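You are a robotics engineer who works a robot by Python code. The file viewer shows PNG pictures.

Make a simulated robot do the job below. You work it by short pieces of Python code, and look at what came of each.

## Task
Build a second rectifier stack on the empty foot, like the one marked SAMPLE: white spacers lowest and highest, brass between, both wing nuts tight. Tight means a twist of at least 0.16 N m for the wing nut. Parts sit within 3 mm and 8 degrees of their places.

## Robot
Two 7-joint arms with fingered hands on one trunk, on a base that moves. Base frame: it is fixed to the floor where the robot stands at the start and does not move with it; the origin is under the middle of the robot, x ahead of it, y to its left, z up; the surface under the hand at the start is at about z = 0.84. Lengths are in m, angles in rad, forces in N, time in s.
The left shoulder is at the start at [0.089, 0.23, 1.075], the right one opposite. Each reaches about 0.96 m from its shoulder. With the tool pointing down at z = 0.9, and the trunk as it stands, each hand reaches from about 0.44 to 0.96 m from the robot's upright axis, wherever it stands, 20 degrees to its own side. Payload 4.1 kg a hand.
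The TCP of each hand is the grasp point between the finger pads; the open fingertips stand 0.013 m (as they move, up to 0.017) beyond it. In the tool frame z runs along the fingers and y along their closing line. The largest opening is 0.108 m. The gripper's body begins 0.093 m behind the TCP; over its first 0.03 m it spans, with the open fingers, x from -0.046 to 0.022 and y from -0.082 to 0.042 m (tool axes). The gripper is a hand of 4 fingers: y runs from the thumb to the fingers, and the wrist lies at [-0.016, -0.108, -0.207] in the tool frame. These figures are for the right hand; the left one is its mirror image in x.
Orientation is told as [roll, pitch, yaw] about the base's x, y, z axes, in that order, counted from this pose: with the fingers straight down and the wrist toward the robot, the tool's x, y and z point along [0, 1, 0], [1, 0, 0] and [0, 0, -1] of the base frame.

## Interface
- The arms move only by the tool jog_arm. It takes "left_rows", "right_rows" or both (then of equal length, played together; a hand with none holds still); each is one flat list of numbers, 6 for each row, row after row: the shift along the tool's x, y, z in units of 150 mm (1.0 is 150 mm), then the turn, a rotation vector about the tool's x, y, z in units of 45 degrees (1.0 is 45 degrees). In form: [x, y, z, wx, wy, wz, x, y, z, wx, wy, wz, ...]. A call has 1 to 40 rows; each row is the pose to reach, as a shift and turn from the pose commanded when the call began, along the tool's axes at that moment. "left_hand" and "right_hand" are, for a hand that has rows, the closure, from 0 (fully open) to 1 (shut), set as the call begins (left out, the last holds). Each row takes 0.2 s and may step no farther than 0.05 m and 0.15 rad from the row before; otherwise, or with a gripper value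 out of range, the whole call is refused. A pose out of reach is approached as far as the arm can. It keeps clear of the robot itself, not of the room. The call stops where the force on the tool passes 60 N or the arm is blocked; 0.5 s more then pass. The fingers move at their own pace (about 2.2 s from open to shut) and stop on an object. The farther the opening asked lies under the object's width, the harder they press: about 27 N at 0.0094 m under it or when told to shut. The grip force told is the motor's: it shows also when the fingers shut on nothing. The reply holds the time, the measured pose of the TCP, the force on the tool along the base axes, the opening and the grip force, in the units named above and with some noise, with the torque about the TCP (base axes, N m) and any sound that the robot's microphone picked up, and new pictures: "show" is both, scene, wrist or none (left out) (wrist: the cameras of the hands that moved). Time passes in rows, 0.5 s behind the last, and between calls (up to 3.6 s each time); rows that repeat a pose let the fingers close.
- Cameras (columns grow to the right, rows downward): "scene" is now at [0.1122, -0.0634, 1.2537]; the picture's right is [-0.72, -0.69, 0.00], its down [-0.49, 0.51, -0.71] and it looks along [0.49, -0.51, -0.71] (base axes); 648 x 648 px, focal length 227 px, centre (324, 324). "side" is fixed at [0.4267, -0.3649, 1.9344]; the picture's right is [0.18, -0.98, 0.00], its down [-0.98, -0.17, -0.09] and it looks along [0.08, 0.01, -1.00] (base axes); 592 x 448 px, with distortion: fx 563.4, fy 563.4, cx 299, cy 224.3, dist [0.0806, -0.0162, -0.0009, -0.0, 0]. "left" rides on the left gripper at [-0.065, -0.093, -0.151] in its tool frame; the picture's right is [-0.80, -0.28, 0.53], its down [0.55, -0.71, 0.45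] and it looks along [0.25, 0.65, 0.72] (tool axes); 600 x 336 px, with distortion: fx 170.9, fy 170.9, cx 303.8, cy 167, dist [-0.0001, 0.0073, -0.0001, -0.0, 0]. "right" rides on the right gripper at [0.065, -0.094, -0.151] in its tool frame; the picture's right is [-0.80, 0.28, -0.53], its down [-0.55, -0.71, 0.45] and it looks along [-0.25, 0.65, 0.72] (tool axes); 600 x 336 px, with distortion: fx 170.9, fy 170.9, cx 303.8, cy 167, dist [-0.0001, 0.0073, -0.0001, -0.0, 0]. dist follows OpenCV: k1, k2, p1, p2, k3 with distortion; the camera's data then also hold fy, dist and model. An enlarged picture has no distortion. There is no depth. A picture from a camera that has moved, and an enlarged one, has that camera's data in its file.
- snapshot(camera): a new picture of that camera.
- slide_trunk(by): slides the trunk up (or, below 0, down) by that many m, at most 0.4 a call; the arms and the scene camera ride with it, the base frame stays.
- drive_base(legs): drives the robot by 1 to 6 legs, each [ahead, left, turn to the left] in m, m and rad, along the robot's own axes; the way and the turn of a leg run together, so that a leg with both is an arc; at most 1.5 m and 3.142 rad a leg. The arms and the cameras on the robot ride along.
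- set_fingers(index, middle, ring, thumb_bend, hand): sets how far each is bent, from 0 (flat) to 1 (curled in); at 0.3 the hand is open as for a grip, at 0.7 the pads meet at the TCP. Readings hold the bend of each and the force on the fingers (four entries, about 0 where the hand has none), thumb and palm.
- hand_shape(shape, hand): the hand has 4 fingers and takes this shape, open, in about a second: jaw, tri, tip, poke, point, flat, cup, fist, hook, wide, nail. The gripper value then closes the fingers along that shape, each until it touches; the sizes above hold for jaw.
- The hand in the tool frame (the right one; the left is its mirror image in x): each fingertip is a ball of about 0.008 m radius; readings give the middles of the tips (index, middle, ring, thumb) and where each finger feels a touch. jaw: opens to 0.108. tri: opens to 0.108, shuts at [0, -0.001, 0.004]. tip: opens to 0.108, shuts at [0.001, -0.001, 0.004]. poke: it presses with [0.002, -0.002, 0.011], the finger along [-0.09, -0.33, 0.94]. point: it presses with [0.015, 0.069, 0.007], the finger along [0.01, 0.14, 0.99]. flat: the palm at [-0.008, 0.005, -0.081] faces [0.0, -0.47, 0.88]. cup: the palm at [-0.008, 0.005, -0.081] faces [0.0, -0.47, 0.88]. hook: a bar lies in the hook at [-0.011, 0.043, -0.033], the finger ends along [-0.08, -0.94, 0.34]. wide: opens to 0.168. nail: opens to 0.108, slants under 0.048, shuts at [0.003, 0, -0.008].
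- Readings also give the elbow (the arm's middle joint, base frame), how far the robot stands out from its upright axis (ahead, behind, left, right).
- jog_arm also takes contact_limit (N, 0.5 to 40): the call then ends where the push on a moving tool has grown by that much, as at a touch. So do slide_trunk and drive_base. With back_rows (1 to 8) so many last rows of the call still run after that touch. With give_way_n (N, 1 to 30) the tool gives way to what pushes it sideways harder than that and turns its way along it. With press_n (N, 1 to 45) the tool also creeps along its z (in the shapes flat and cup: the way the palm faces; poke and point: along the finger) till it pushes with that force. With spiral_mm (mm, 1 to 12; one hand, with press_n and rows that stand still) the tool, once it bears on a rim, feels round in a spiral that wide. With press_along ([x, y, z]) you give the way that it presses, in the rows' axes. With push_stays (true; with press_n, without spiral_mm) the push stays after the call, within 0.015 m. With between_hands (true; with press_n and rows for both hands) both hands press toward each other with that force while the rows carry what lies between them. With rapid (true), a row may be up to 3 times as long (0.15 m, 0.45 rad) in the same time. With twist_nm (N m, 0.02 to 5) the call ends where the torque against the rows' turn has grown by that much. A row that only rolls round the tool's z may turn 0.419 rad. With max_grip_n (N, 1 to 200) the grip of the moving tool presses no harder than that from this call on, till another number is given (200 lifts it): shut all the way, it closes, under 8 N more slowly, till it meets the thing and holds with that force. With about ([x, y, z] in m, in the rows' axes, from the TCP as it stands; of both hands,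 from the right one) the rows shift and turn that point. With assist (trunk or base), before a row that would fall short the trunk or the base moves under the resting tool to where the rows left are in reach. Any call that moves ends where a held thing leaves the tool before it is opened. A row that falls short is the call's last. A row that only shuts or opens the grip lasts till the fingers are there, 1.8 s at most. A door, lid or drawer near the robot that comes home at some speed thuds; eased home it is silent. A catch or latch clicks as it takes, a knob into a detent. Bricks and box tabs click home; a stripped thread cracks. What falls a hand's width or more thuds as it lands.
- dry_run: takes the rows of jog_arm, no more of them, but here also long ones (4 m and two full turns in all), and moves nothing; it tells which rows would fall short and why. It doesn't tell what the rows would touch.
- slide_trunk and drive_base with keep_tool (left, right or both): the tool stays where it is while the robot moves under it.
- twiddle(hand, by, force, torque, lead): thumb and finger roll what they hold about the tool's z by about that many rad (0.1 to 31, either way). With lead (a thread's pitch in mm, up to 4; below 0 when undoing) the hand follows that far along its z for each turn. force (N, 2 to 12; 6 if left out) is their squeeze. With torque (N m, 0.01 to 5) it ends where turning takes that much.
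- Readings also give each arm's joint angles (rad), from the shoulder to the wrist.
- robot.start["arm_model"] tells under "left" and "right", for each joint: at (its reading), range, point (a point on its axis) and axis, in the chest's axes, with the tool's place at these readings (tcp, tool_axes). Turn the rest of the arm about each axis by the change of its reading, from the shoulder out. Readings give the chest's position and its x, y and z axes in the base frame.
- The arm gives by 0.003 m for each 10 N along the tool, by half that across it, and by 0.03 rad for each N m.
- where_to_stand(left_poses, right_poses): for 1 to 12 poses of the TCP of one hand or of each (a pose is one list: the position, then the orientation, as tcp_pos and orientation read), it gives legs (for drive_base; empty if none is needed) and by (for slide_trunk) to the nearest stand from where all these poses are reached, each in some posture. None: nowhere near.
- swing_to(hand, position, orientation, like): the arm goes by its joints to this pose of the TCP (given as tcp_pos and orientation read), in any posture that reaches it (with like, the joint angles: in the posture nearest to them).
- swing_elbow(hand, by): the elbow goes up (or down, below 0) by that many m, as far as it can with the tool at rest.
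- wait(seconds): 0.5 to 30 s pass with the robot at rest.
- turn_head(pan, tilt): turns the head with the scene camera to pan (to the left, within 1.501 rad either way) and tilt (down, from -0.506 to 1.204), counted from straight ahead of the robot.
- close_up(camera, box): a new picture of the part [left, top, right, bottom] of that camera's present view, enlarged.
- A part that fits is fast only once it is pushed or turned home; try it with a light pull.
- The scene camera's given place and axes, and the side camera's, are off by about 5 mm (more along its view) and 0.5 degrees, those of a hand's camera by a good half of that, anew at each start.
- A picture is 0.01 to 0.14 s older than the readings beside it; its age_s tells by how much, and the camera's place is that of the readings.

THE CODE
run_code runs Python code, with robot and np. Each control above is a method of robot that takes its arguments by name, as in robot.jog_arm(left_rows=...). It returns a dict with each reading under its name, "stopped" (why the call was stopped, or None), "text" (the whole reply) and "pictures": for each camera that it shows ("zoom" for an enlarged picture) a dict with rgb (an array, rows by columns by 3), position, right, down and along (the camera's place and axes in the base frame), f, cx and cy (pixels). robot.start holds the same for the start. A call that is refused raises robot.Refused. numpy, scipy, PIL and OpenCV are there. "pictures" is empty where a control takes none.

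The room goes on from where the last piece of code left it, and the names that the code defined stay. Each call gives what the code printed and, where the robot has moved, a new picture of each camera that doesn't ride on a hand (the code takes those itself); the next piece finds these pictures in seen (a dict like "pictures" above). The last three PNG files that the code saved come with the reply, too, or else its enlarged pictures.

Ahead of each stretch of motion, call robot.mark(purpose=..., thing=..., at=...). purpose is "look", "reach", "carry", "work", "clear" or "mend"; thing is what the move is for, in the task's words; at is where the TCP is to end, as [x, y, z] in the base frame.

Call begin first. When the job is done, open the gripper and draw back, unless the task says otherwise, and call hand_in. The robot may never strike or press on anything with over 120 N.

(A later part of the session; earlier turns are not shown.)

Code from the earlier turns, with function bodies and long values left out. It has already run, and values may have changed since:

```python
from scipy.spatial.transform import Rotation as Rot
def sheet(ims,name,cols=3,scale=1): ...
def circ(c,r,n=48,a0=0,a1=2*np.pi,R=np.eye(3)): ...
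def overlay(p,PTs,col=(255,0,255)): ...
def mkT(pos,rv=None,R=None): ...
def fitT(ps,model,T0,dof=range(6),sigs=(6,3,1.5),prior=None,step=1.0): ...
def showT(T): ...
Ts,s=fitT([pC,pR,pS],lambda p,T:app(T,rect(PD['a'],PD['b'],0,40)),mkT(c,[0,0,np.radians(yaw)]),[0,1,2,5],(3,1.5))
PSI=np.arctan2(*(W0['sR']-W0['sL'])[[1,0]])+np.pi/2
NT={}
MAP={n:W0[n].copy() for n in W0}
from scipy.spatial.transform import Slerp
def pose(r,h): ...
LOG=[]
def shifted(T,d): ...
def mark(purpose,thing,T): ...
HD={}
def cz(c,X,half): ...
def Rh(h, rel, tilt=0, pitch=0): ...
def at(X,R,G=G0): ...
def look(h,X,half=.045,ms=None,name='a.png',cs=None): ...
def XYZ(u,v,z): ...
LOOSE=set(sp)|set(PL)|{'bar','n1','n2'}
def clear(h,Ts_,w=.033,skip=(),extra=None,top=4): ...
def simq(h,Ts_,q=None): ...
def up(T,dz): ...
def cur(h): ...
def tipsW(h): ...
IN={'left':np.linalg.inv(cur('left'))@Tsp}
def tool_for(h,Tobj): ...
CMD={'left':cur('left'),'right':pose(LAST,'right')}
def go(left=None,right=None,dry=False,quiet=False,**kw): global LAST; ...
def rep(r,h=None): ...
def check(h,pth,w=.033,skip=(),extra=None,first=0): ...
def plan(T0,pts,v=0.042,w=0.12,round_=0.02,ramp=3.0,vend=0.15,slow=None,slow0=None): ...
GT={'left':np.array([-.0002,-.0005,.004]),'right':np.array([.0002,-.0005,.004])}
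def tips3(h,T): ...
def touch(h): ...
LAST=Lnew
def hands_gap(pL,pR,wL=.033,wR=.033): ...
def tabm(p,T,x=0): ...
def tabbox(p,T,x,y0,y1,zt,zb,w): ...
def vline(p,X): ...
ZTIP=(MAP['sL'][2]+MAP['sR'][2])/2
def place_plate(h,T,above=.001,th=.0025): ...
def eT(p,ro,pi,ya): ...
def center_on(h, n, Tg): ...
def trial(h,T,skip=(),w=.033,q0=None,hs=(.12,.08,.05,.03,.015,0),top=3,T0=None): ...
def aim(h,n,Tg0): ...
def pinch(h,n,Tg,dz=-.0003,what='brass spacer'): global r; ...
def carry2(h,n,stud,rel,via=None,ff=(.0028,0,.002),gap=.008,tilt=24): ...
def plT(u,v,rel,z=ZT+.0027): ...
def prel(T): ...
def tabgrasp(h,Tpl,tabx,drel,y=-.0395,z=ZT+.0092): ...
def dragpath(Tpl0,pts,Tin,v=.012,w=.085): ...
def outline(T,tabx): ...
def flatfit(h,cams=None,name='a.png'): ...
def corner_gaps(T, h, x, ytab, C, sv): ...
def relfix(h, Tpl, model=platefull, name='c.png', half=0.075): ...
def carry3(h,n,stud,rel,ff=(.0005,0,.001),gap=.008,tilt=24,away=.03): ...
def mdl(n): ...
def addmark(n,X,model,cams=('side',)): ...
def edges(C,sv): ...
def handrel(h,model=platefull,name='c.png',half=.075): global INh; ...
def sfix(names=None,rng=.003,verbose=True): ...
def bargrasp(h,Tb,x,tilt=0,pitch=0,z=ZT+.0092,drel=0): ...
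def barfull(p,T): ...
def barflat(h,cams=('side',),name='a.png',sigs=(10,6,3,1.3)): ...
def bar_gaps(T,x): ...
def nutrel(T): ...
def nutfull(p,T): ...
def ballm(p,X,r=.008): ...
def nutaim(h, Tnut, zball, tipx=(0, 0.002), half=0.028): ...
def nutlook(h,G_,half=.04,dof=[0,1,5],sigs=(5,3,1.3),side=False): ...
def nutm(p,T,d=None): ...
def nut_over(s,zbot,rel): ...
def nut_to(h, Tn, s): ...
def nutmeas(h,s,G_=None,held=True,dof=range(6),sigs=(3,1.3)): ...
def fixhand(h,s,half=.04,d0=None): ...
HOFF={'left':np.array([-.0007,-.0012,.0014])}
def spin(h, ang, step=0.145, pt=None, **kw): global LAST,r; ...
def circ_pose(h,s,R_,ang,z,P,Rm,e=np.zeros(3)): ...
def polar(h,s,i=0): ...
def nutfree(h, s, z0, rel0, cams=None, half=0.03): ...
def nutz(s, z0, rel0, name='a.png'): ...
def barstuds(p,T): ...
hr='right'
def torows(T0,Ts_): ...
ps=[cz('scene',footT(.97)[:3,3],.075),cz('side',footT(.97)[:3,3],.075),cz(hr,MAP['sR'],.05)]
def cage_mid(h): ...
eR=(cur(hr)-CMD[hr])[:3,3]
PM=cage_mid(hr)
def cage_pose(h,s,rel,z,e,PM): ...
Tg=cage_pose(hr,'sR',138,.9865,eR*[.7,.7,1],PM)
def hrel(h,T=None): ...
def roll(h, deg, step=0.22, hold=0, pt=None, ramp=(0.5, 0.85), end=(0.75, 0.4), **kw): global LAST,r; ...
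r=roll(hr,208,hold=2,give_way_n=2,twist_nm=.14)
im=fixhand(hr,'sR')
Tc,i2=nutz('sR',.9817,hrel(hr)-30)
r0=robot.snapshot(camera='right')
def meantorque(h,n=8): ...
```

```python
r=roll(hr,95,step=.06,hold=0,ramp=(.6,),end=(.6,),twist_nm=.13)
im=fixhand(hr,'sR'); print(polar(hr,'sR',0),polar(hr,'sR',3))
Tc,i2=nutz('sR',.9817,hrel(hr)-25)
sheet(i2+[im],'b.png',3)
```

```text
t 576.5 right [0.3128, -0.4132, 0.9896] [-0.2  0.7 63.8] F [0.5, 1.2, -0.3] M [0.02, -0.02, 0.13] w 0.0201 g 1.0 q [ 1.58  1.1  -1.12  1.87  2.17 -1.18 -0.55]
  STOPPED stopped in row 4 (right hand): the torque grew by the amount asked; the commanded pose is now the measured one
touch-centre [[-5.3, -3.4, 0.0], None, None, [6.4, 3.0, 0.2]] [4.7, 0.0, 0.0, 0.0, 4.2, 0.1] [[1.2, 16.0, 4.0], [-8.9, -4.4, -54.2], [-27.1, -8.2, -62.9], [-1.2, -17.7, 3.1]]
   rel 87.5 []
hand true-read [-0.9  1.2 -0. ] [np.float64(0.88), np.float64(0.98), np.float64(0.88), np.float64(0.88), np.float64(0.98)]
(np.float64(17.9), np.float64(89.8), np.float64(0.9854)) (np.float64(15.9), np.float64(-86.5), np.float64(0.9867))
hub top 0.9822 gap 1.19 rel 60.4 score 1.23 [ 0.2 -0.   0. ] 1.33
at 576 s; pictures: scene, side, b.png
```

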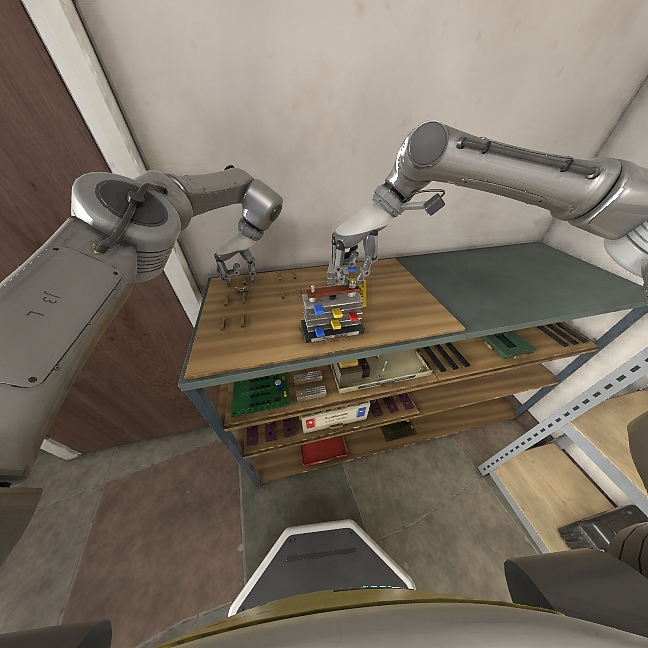

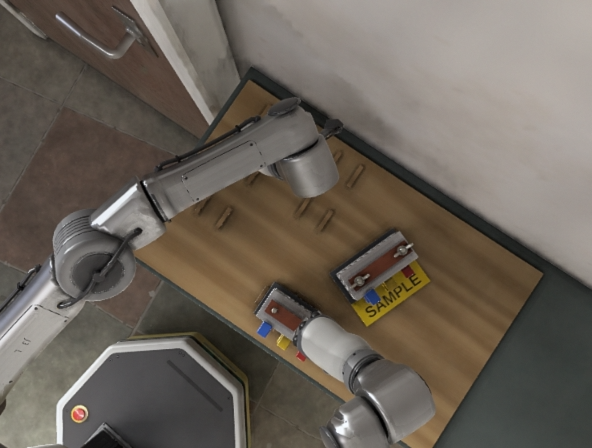

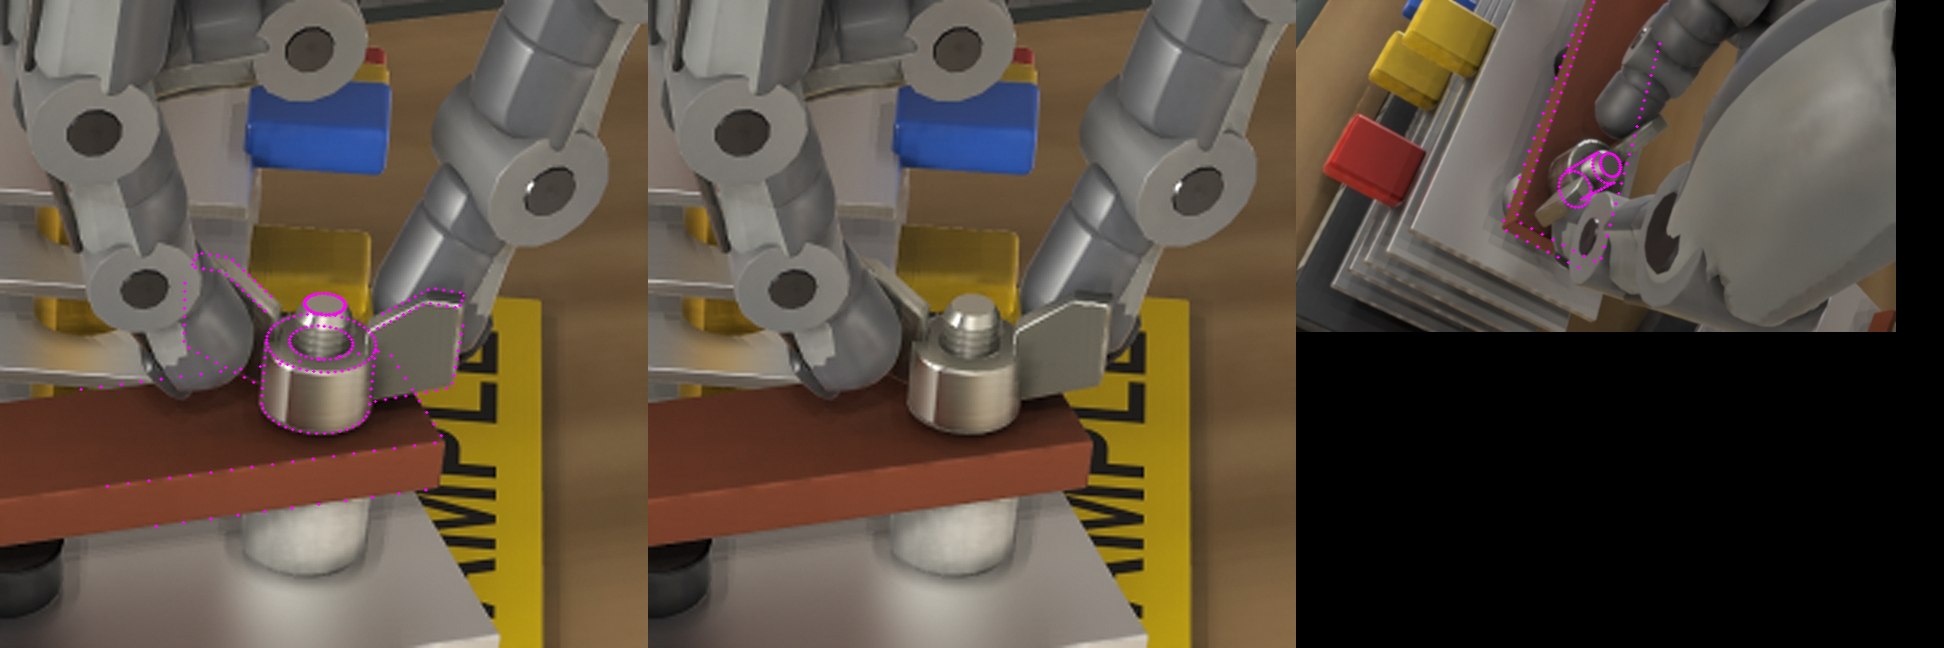

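```python
r=roll(hr,18,step=.05,hold=1,ramp=(.6,),end=(.6,),twist_nm=.24)
im=fixhand(hr,'sR'); print(polar(hr,'sR',0),polar(hr,'sR',3))
Tc,i2=nutz('sR',.9817,hrel(hr)-22)
sheet(i2+[im],'b.png',3)
```

```text
t 578.0 right [0.3132, -0.4118, 0.9892] [-0.2  0.7 57. ] F [0.0, -0.1, -0.1] M [0.02, 0.0, 0.27] w 0.0198 g 1.1 q [ 1.59  1.13 -1.14  1.92  2.1  -1.12 -0.4 ]
  STOPPED stopped in row 5 (right hand): the torque grew by the amount asked; the commanded pose is now the measured one
touch-centre [[-5.6, -1.5, 0.6], None, None, [6.5, 1.7, 0.5]] [9.3, 0.0, 0.0, 0.1, 8.9, 0.1] [[1.4, 15.7, 3.8], [-9.0, -3.4, -52.0], [-26.5, -7.1, -62.1], [-1.1, -20.2, 2.6]]
   rel 80.6 []
hand true-read [-0.5  0.3  0.8] [np.float64(0.99), np.float64(0.99), np.float64(0.99), np.float64(0.99), np.float64(0.99)]
(np.float64(18.5), np.float64(83.0), np.float64(0.986)) (np.float64(17.5), np.float64(-93.8), np.float64(0.9876))
hub top 0.9821 gap 1.15 rel 59.0 score 1.19 [ 0.2 -0.   0. ] 1.33
at 578 s; pictures: scene, side, b.png
```

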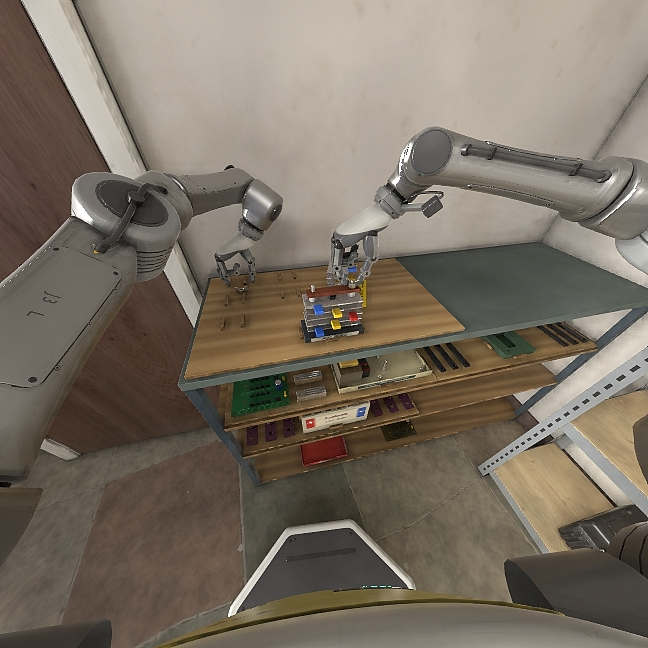

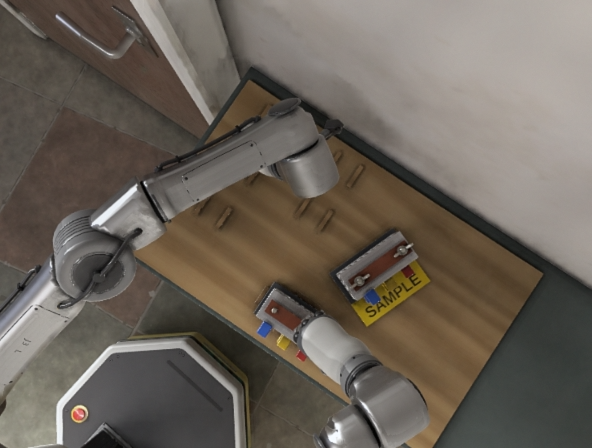

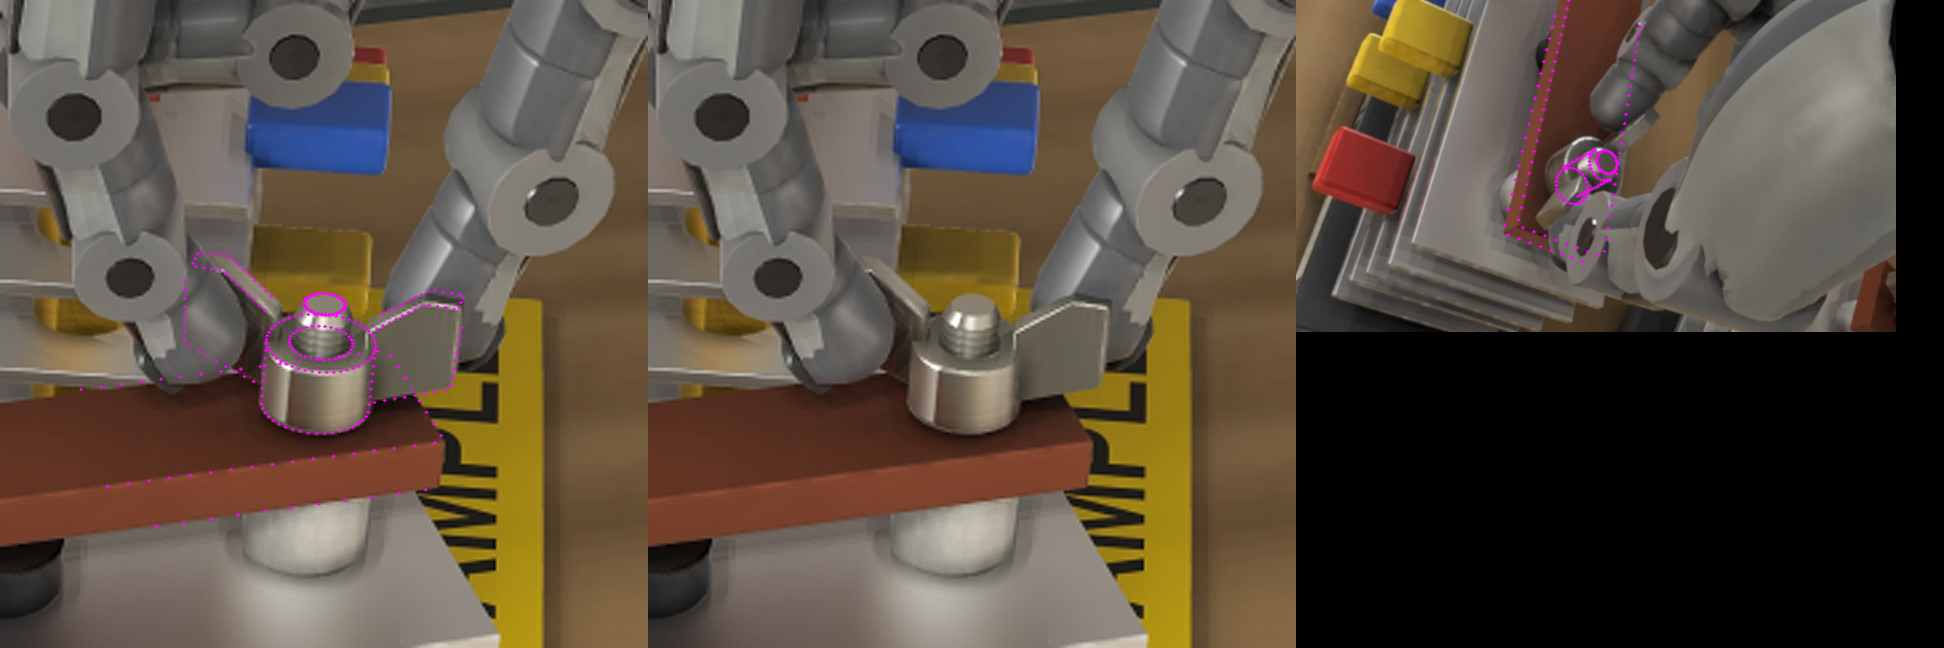

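```python
h='left'; NTR=Tc.copy(); print(showT(NT['n1']))
HD.pop(h,None); pl=cz(h,NT['n1'][:3,3]+[0,0,.01],.04); res=[]
for dx in(-.002,0,.002):
    for dy in(-.002,0,.002): res.append(fitT([pl],nutfull,shifted(NT['n1'],[dx,dy,0]),[0,1,5],(3,1.3)))
T4,s4=max(res,key=lambda a:a[1]); T5,s5=fitT([pl],nutfull,T4,[0,1,2,5],(2,1.3)); print(showT(T4),s4,showT(T5),s5); print(np.round(tips3(h,T4)[[0,2]]*1e3,1),np.round(tips3(h,T5)[[0,2]]*1e3,1))
p2=cz('scene',NT['n1'][:3,3]+[0,0,.012],.045); W=tipsW(h)
sheet([overlay(p2,[nutfull(p2,NT['n1']),ballm(p2,W[0]),ballm(p2,W[3])]),overlay(pl,[nutfull(pl,T4),ballm(pl,W[0]),ballm(pl,W[3])])],'a.png',2)
X=MAP['sL']+[0,0,.0125]
for (u,v,z,rl) in[(.45,-.42,1.03,150),(.45,-.46,1.03,150),(.45,-.50,1.02,150),(.45,-.46,1.03,120),(.42,-.46,1.03,150),(.42,-.50,1.0,140)]:
    TR=mkT(XYZ(u,v,z),R=Rh(hr,rl)); pR=plan(CMD[hr],[up(CMD[hr],.04),TR],v=.04,w=.14); print((u,v,z,rl),simq(hr,pR)[1],[hands_gap([at(X,Rh(h,r_),GT[h])]*4,[TR]*4,.045)[0] for r_ in(75,45,0)],clear(hr,pR[4:],.03,top=2))
```

```text
[   0.6282   -0.2505    0.8599    0.        0.     -114.7803]
[   0.6276   -0.2486    0.8599    0.        0.     -114.4792] 1.44293289540636 [   0.6275   -0.2481    0.859     0.        0.     -114.5098] 1.4442408341313904
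[[-33.4  -0.1  28.6]
 [ 36.7   1.   28.8]] [[-33.    0.2  29.4]
 [ 37.2   1.4  29.7]]
(0.45, -0.42, 1.03, 150) q [ 1.82  1.05 -1.44  1.3   2.54 -2.01 -1.91] margin 0.00(j6) err 0.0000 dq 0.24 elb [ 0.22 -0.55  1.21] [81, 76, 151] [('sR', (34.4, 0)), ('stack', (67.7, 0))]
(0.45, -0.46, 1.03, 150) q [ 1.91  1.06 -1.66  1.23  2.58 -2.01 -2.08] margin 0.00(j6) err 0.0000 dq 0.28 elb [ 0.21 -0.55  1.23] [118, 112, 185] [('sR', (41.9, 0)), ('stack', (69.5, 0))]
(0.45, -0.5, 1.02, 150) q [ 1.96  1.06 -1.83  1.16  2.59 -2.01 -2.23] margin 0.00(j6) err 0.0000 dq 0.33 elb [ 0.21 -0.55  1.24] [158, 152, 223] [('sR', (48.7, 0)), ('stack', (70.2, 0))]
(0.45, -0.46, 1.03, 120) q [ 1.52  1.16 -0.97  1.35  2.39 -1.93 -1.39] margin 0.08(j6) err 0.0000 dq 0.20 elb [ 0.19 -0.61  1.15] [117, 119, 193] [('sR', (78.7, 0)), ('stack', (92.2, 0))]
(0.42, -0.46, 1.03, 150) q [ 1.83  1.16 -1.49  1.39  2.55 -2.01 -1.95] margin 0.00(j6) err 0.0000 dq 0.25 elb [ 0.19 -0.58  1.22] [117, 110, 174] [('sR', (43.2, 0)), ('stack', (69.5, 0))]
(0.42, -0.5, 1.0, 140) q [ 1.63  1.22 -1.27  1.39  2.45 -2.01 -1.82] margin 0.00(j6) err 0.0000 dq 0.18 elb [ 0.18 -0.61  1.17] [168, 158, 220] [('sR', (51.9, 0)), ('stack', (67.6, 0))]
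at 578 s; pictures: a.png
```

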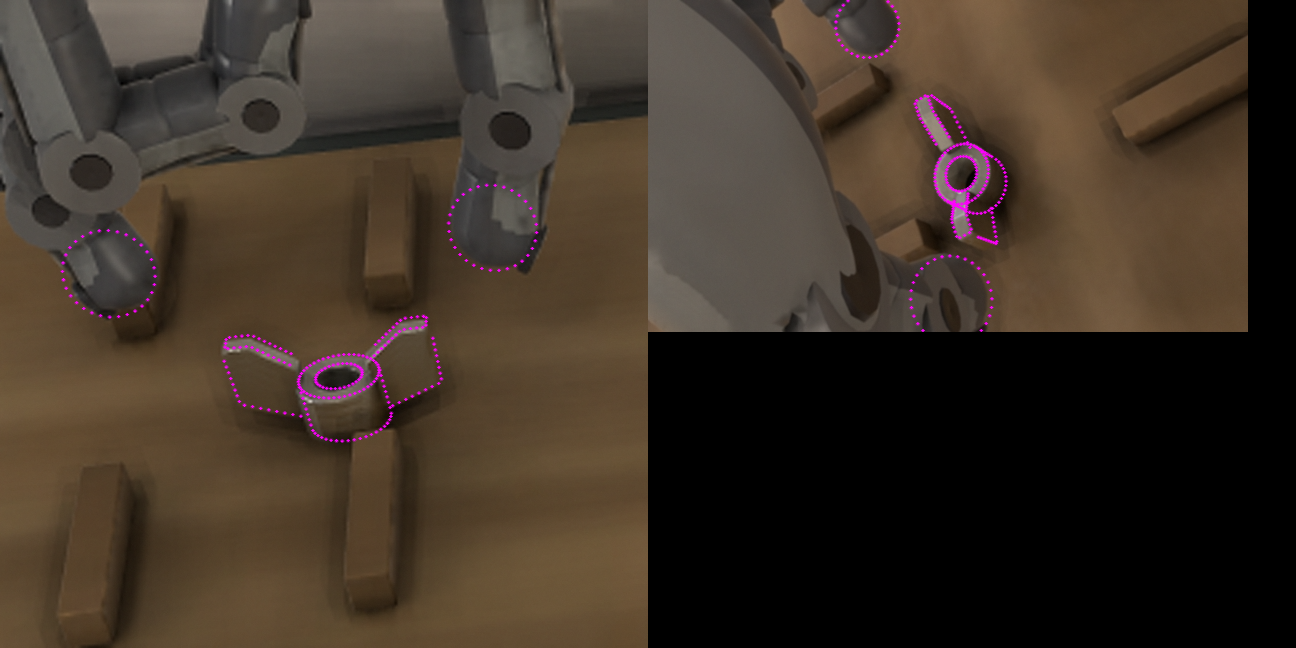

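```python
TR=mkT(XYZ(.44,-.41,1.03),R=Rh(hr,112)); T0=CMD[hr]
rz=lambda T,deg:mkT(T[:3,3],R=Rot.from_rotvec([0,0,np.radians(deg)]).as_matrix()@T[:3,:3])
pR=[rz(T0,5),rz(T0,11)]+plan(rz(T0,11),[up(rz(T0,18),.035),up(shifted(rz(T0,22),XYZ(0,-.05,0)),.045),TR],v=.035,w=.14,slow0=(.015,.012))
check(hr,pR,.03,first=6); print([hands_gap([at(X,Rh(h,r_),GT[h])]*4,[TR]*4,.045)[0] for r_ in(75,60,45,0)])
Tg,da=nutaim(h,T4,.0135,tipx=(.0001,.0016),half=.0245); print(da,np.round((Tg-CMD[h])[:3,3]*1e3,1))
pL=[up(Tg,z) for z in(.021,.016,.011,.007,.004,.002,.0007,0)]
check(h,pL,.055,skip=('n1',))
mark('clear','wing nut',TR)
r=go(left=pL,right=pR); touch(h); print([l for l in r['text'].split('\n') if any(w in l for w in('sound','hear','thud','crack'))])
T4,T5=nutlook(h,T4,.04,sigs=(3,1.3))
```

```text
right 11 q [ 1.52  1.2  -0.97  1.53  2.41 -1.74 -1.18] margin 0.27(j6) err 0.0000 dq 0.12 elb [ 0.18 -0.62  1.15]
    [('sR', (52.1, 0)), ('stack', (76.0, 0)), ('sample', (107.1, 0)), ('sL', (126.4, 0)), ('foot', (156.4, 0))]
[76, 67, 76, 147]
-1.3604780545404558 [ -0.1   2.3 -24.7]
left 8 q [ 1.79  0.45 -1.99  0.61 -1.41  1.74 -1.05] margin 0.24(j6) err 0.0000 dq 0.09 elb [0.39 0.1  1.14]
    [('table', (4.0, 14)), ('ribs', (6.9, 14)), ('wall', (49.3, 0)), ('door', (69.4, 0)), ('sample', (146.4, 14))]
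t 580.4 left [0.6281, -0.2495, 0.8684] [ 0.5 -0.3 67.2] F [-0.3, 0.8, 0.0] M [0.04, 0.01, -0.01] w 0.0551 g 0.1 q [ 1.78  0.43 -2.    0.56 -1.41  1.75 -1.08]
   read-cmd mm [-0.  -1.8  1.7] mrad [9. 5. 5.]
t 580.4 right [0.2379, -0.551, 1.0304] [-0.1 -0.3 87.5] F [-0.2, 0.9, 0.1] M [-0.05, 0.02, 0.01] w 0.0202 g 0.0 q [ 1.51  1.2  -0.96  1.53  2.4  -1.73 -1.16]
   read-cmd mm [-0.9  1.   0.4] mrad [  5.  -2. -15.]
touch-centre [None, None, None, None] [0.0, 0.0, 0.0, 0.1, 0.0, 0.0] [[0.1, 34.9, 4.0], [9.0, -4.0, -51.3], [26.3, -7.4, -58.8], [2.7, -35.2, 3.5]]
[]
hand cam [   0.6268   -0.2501    0.8599    0.        0.     -114.8139] 1.51 [   0.6276   -0.253     0.8638    0.        0.     -114.7442] 1.54
tips in nut [[-36.0, -0.4, 4.7], [34.2, -0.6, 4.8]] [[-38.3, -2.3, 0.8], [31.9, -2.5, 0.9]]
at 580 s; pictures: scene, side, a.png
```

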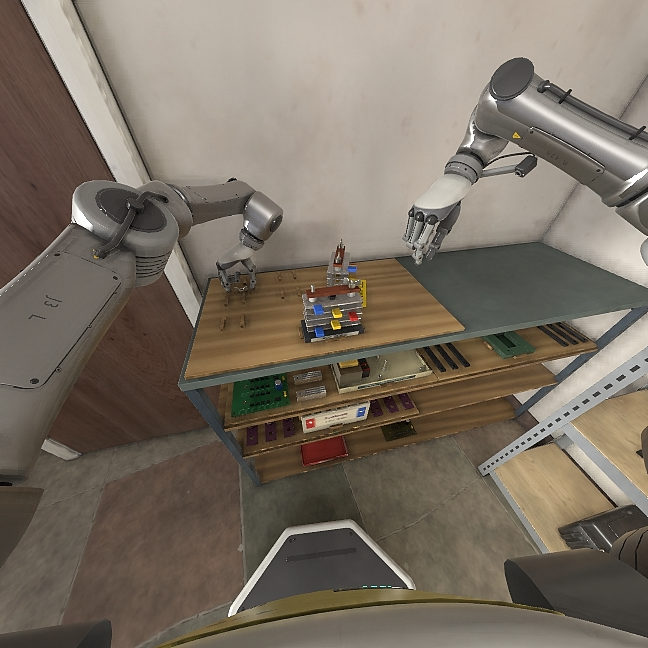

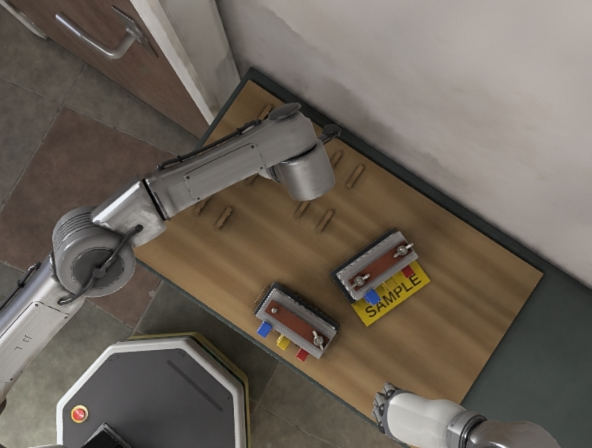

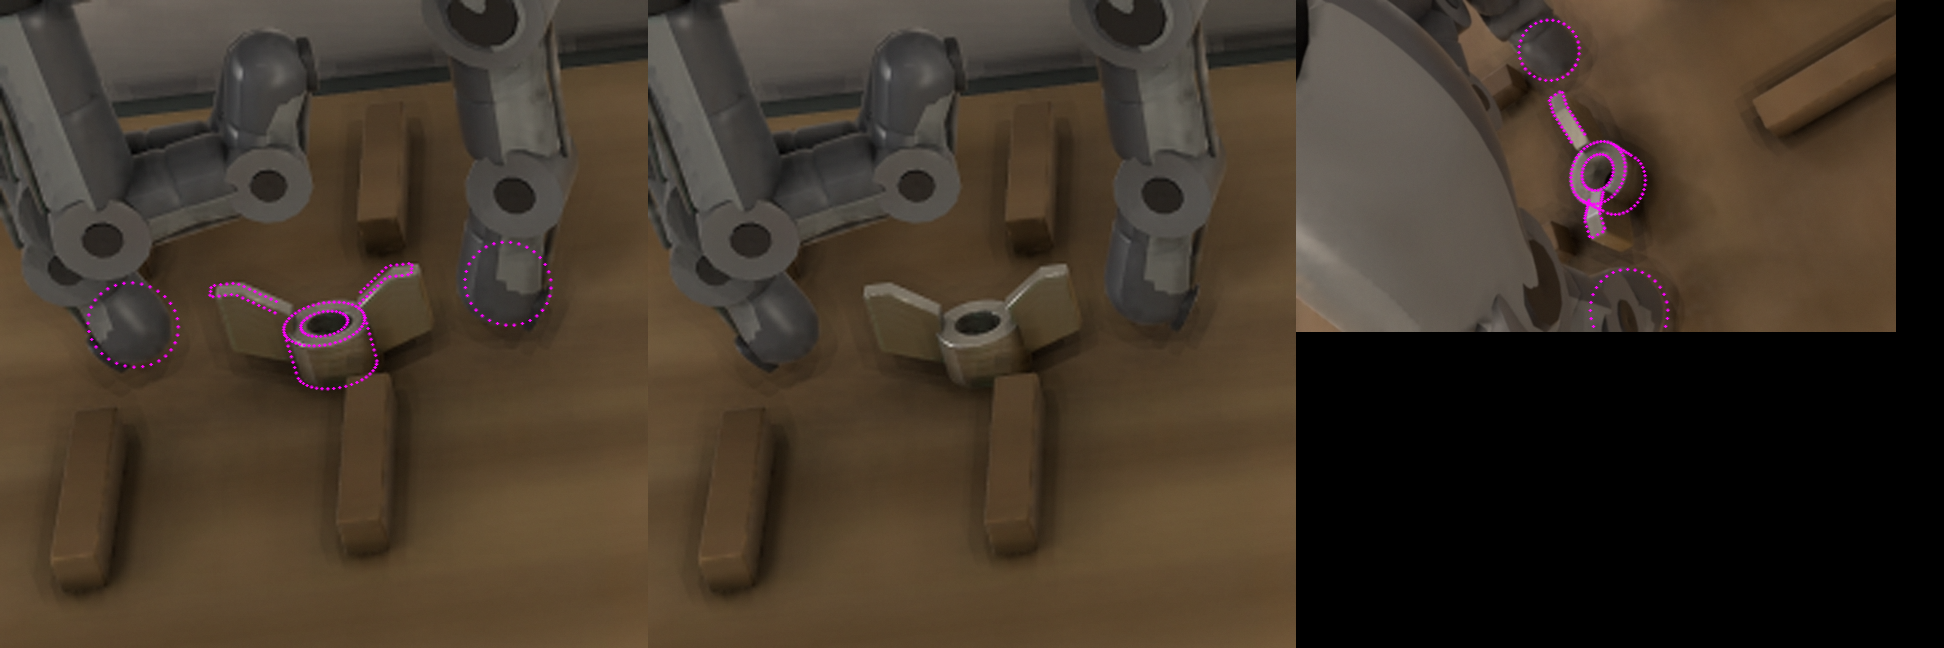

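```python
mark('reach','wing nut',CMD[h])
r=go(left=[CMD[h]]*4,left_hand=1,max_grip_n=6); touch(h)
T4,T5=nutlook(h,T4,.035,sigs=(3,1.3))
sfix(['sL','sR','sS'])
NTR,i2=nutz('sR',.982,59)
p=cz('scene',MAP['sS']+[0,0,-.003],.028); res=[]
Tt,st=fitT([p],lambda p,T:circ(T[:3,3],.0028,32),mkT(MAP['sS'],[0,0,0]),[0,1],(2,1.3)); print(np.round((Tt[:3,3]-MAP['sS'])*1e3,1),st)
for dz in(-.008,-.007,-.006,-.005):
    for a in(-30,-20,-10,0): res.append(fitT([p],nutfull,mkT(Tt[:3,3]+[0,0,dz],[0,0,PSI+np.radians(a)]),[2,5],(3,1.5)))
Tsn,sc=max(res,key=lambda a:a[1]); print('sample hub top under tip',round((Tt[2,3]-Tsn[2,3])*1e3,2),nutrel(Tsn),sc,' ours',round((MAP['sR'][2]-NTR[2,3])*1e3,2))
sheet([i2[1],overlay(p,[nutfull(p,Tsn),circ(Tt[:3,3],.0028,32)]),p['rgb']],'b.png',3)
```

```text
t 582.7 left [0.6281, -0.2496, 0.8683] [ 0.5 -0.4 67.2] F [0.2, -0.8, -0.3] M [0.01, 0.03, -0.01] w 0.0314 g 6.2 q [ 1.78  0.43 -2.    0.56 -1.41  1.75 -1.08]
   read-cmd mm [-0.  -1.9  1.6] mrad [10.  6.  5.]
touch-centre [[0.5, -5.9, -0.6], None, None, [0.7, 6.6, 0.8]] [6.4, 0.0, 0.0, 0.1, 6.3, 0.0] [[-0.1, 23.6, 5.0], [8.5, -3.8, -62.3], [27.1, -5.6, -68.0], [1.6, -26.5, 2.3]]
hand cam [   0.6267   -0.2502    0.8599    0.        0.     -114.605 ] 1.42 [   0.6262   -0.2482    0.8569    0.        0.     -114.592 ] 1.39
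tips in nut [[-24.7, 0.3, 3.6], [25.4, 0.2, 5.9]] [[-23.1, 1.7, 6.5], [27.0, 1.5, 8.9]]
scene [ 0.  -0.1  0.1  0.1  0.5  0.3] [('sL', np.float64(1.54)), ('sR', np.float64(1.28)), ('sS', np.float64(1.29))] ['sL', 'sR', 'sS']
hub top 0.9821 gap 1.12 rel 60.0 score 1.28 [0.2 0.  0. ] 1.27
[0.1 0.5 0. ] 1.2026192343812976
sample hub top under tip 6.07 159.29471770001905 1.1642903610735742  ours 6.26
at 583 s; pictures: scene, side, a.png, b.png
```

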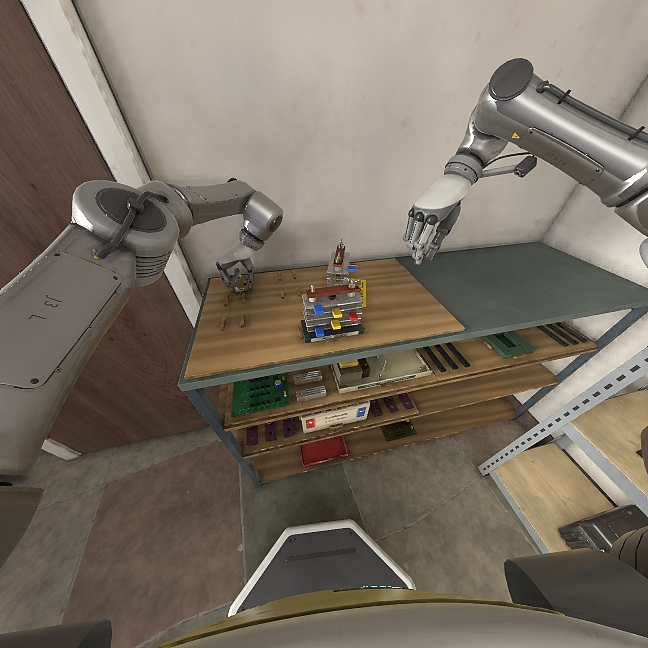

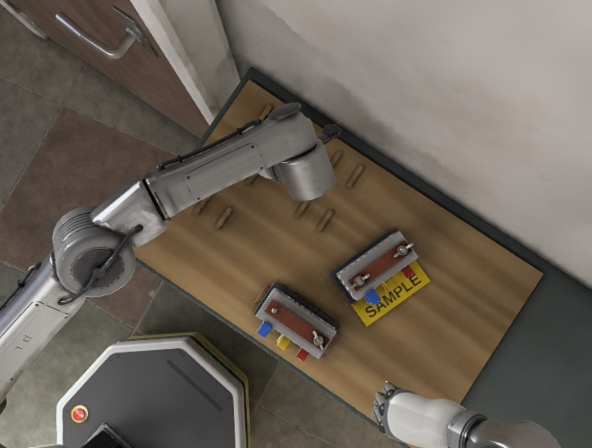

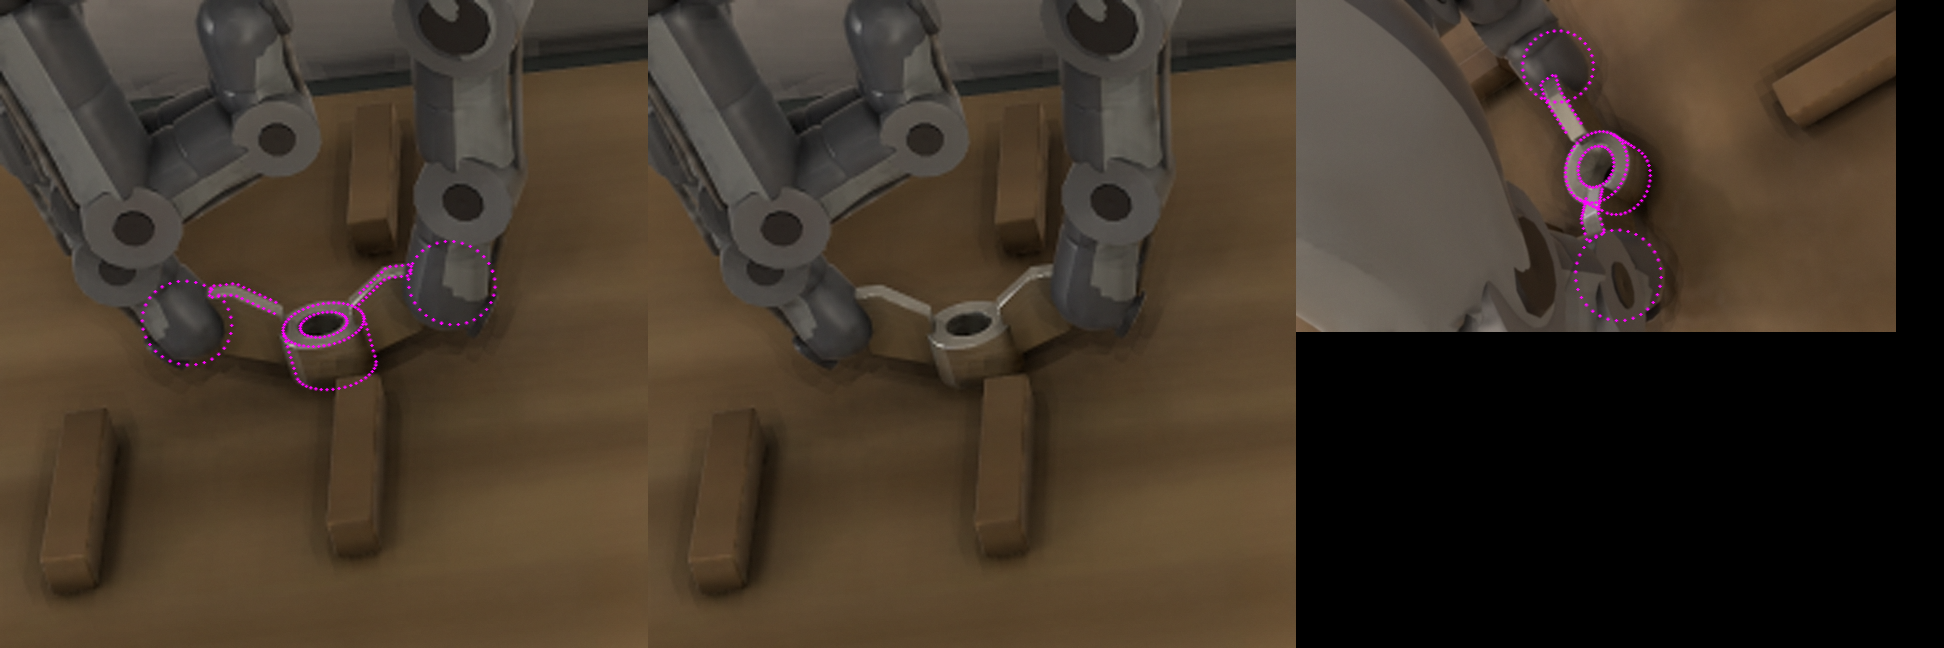

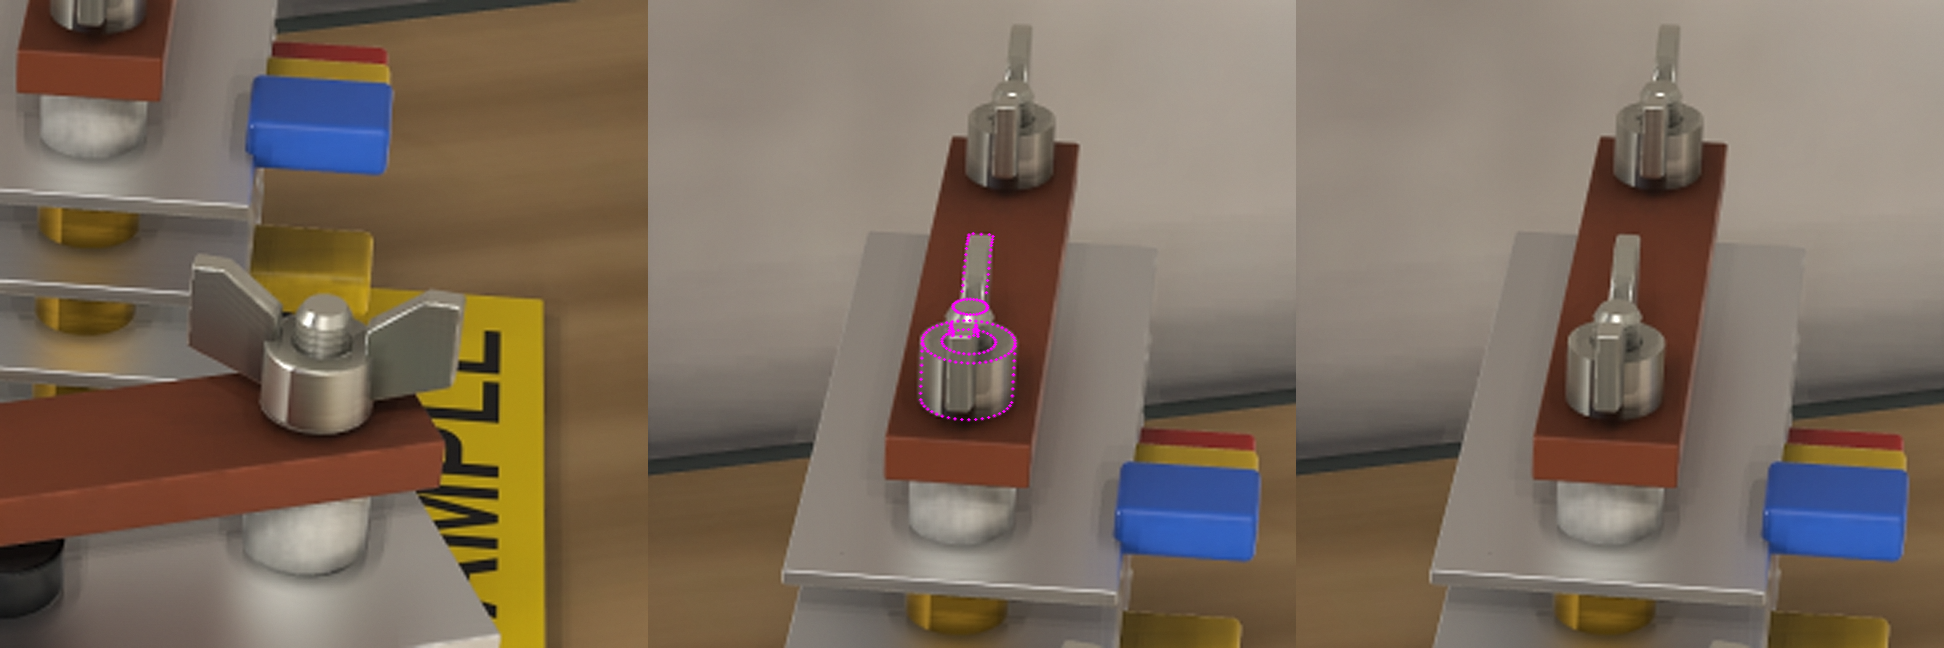

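```python
IN[h]=np.linalg.inv(cur(h))@T4; print(showT(IN[h]))
if 'n1' in LOOSE: LOOSE.remove('n1')
MAP.pop('sn1',None)
def nut_over(s,zbot,rel):
    a=PSI+np.radians(rel)+np.pi; return mkT(np.r_[MAP[s][:2],zbot+.010],[0,0,a])
Tg=tool_for(h,nut_over('sL',ZTIP+.003,70)); Tg=shifted(Tg,[.002,.0015,-.002]); print(showT(Tg),showT(CMD[h]),hrel(h,Tg))
T0=CMD[h]; sl=Slerp([0,1],Rot.from_matrix([T0[:3,:3],Tg[:3,:3]]))
pts=[up(T0,.03),mkT(XYZ(.60,-.03,.965),R=sl(.4).as_matrix()),mkT(XYZ(.50,-.11,1.03),R=sl(.85).as_matrix()),up(Tg,.022),Tg]
pth=plan(T0,pts,v=.034,w=.1,round_=.025,slow=(.015,.008),slow0=(.012,.008))
S=np.array([[x,0,z,.005] for x in(-.015,0,.015) for z in(-.005,.005)]); E=np.c_[S[:,:3]@IN[h][:3,:3].T+IN[h][:3,3],S[:,3]]
check(h,pth,.034,extra=E,first=4); print(hands_gap(pth,[CMD['right']]*2,.034)); d=go(left=pth,dry=True); print(d)
```

```text
[   0.001    -0.0012    0.0084 -179.4723    0.3851  -88.2408]
[  0.3502  -0.3294   1.0076 179.5989  -0.5156 138.1283] [  0.6281  -0.2477   0.8667 180.       0.     156.8593] 71.75561670505653
left 17 q [ 2.18  0.42 -1.79  1.26 -1.23  1.89 -0.71] margin 0.09(j6) err 0.0000 dq 0.12 elb [0.32 0.05 1.28]
    [('sL', (0.8, 24)), ('stack', (40.3, 24)), ('ribs', (50.7, 0)), ('sR', (56.2, 24)), ('table', (58.7, 0))]
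(75, 16)
every row is in reach
left fingertips at the last pose, as now bent (base frame): [[0.367, -0.315, 1.005], [0.343, -0.331, 1.072], [0.328, -0.32, 1.079], [0.332, -0.352, 1.007]]
at 583 s; pictures: scene, side
```

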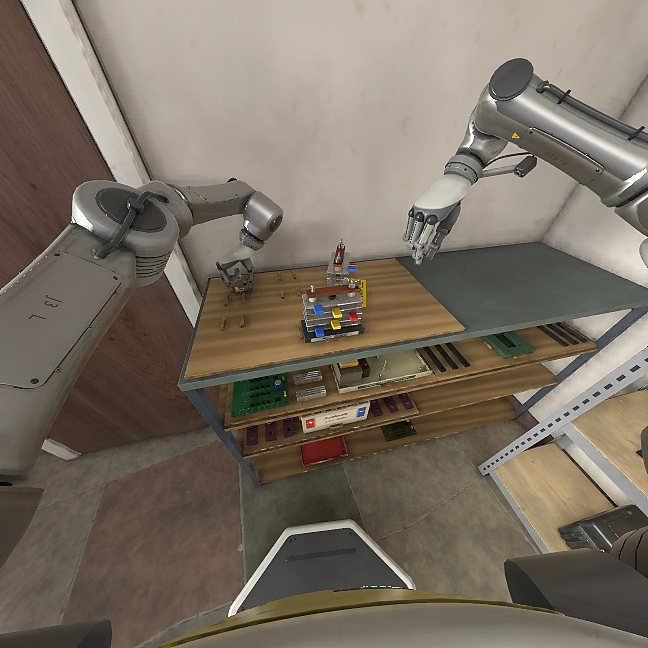

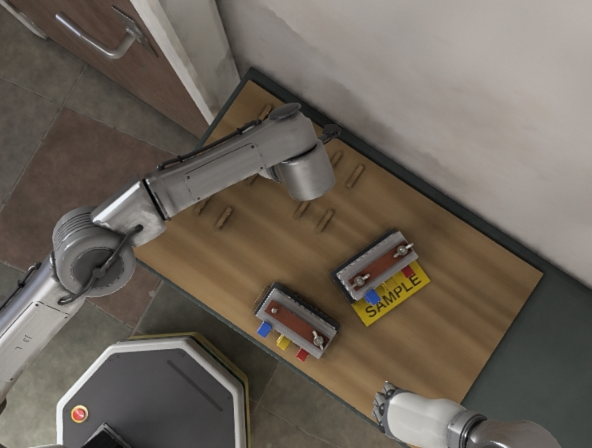

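```python
Tg=up(Tg,.0025); pth=plan(T0,pts[:-2]+[up(Tg,.02),Tg],v=.034,w=.1,round_=.025,slow=(.015,.008),slow0=(.012,.008))
mark('carry','wing nut',Tg)
r=go(left=pth); print(r['stopped']); touch(h)
HOFF[h]=np.array([-.0005,-.0005,.001])
Tn=nutmeas(h,'sL',sigs=(4,2.5,1.3))
```

```text
t 587.4 left [0.3526, -0.3311, 1.013] [ 0.8 -0.6 48.6] F [0.2, -0.7, -0.4] M [-0.02, -0.02, 0.02] w 0.0322 g 5.8 q [ 2.28  0.39 -1.97  1.24 -1.09  1.79 -0.78]
   read-cmd mm [ 2.4 -1.7  2.9] mrad [6. 1. 9.]
None
touch-centre [[0.2, -6.5, 0.1], None, None, [-0.2, 5.3, 0.6]] [6.3, 0.1, 0.0, 0.1, 6.2, 0.0] [[-0.2, 22.7, 3.7], [9.1, -1.7, -63.9], [27.7, -5.0, -70.9], [1.6, -26.5, 2.3]]
hand true-read [-0.6 -0.7  0.9] [np.float64(1.0), np.float64(1.0), np.float64(1.0), np.float64(1.0), np.float64(1.0)]
[   0.3504   -0.3316    1.004     1.3143   -0.2278 -133.6896] 1.13 bottom - tip uvz [3.8 0.9 5.7] rel 69.9
at 587 s; pictures: scene, side, a.png
```

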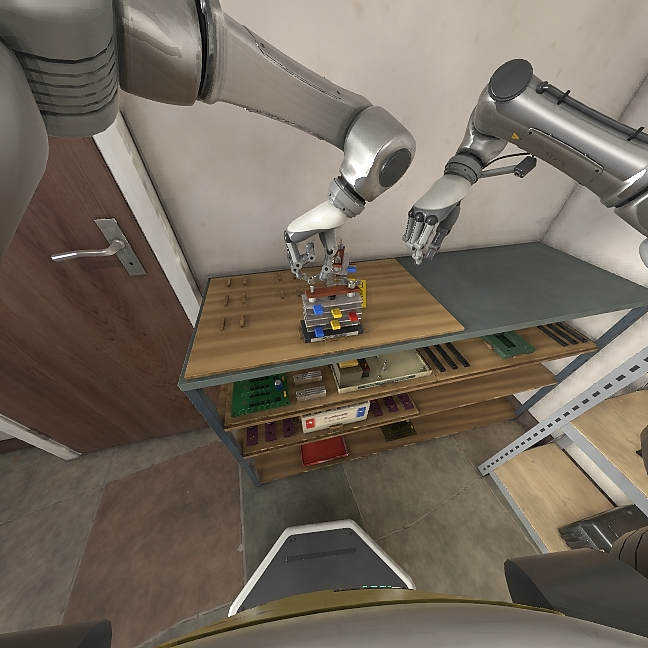

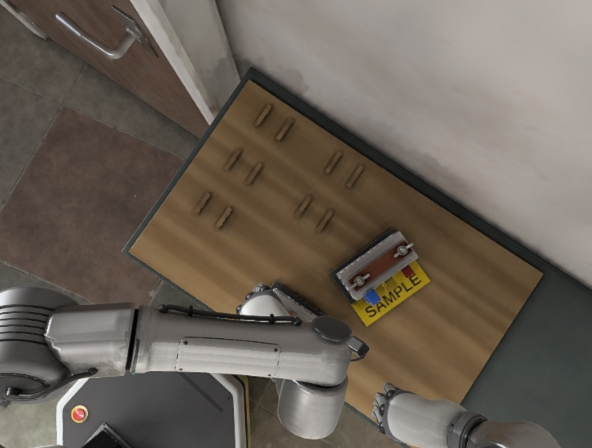

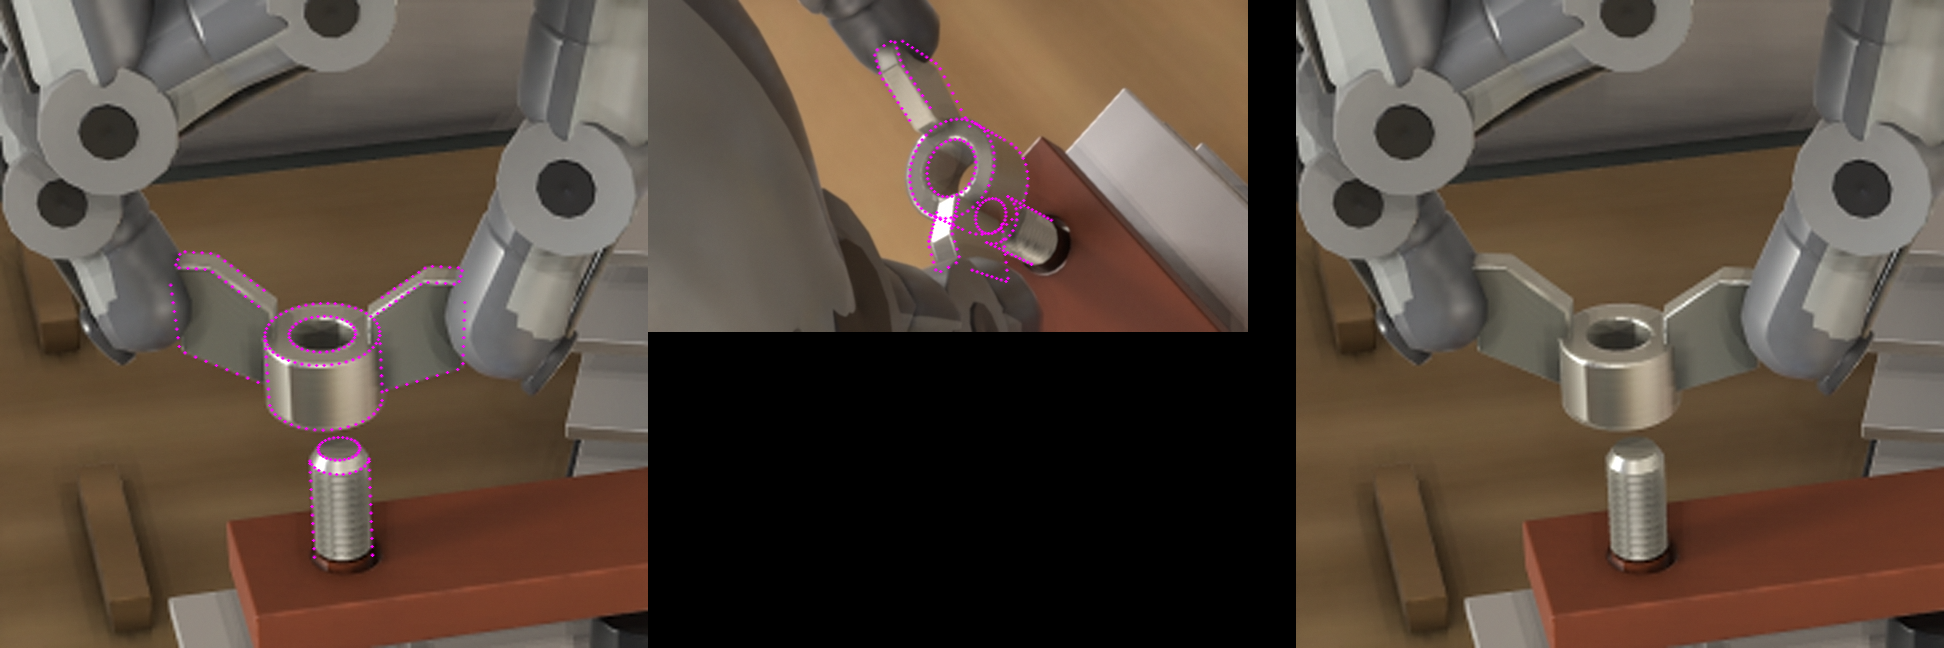

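```python
T1,gap=nut_to(h,Tn,'sL')
r=go(left=[up(T1,-z) for z in(.0005,.002,gap-.002)],contact_limit=2); print(r['stopped'])
Tn=nutmeas(h,'sL')
```

```text
t 588.5 left [0.3478, -0.332, 1.0108] [ 2.2 -0.6 48.4] F [0.0, -0.2, -0.6] M [-0.01, 0.0, 0.01] w 0.0322 g 5.8 q [ 2.28  0.38 -1.97  1.23 -1.08  1.8  -0.79]
   read-cmd mm [ 1.1 -2.9  4.4] mrad [4. 6. 4.]
None
hand true-read [ 0.7 -1.2  0.1] [np.float64(0.98), np.float64(0.54), np.float64(0.98), np.float64(0.88), np.float64(0.98)]
[   0.3469   -0.3326    1.001    -0.4452    0.0194 -133.788 ] 1.14 bottom - tip uvz [ 0.7 -1.3  2.6] rel 69.8
at 588 s; pictures: scene, side, a.png
```

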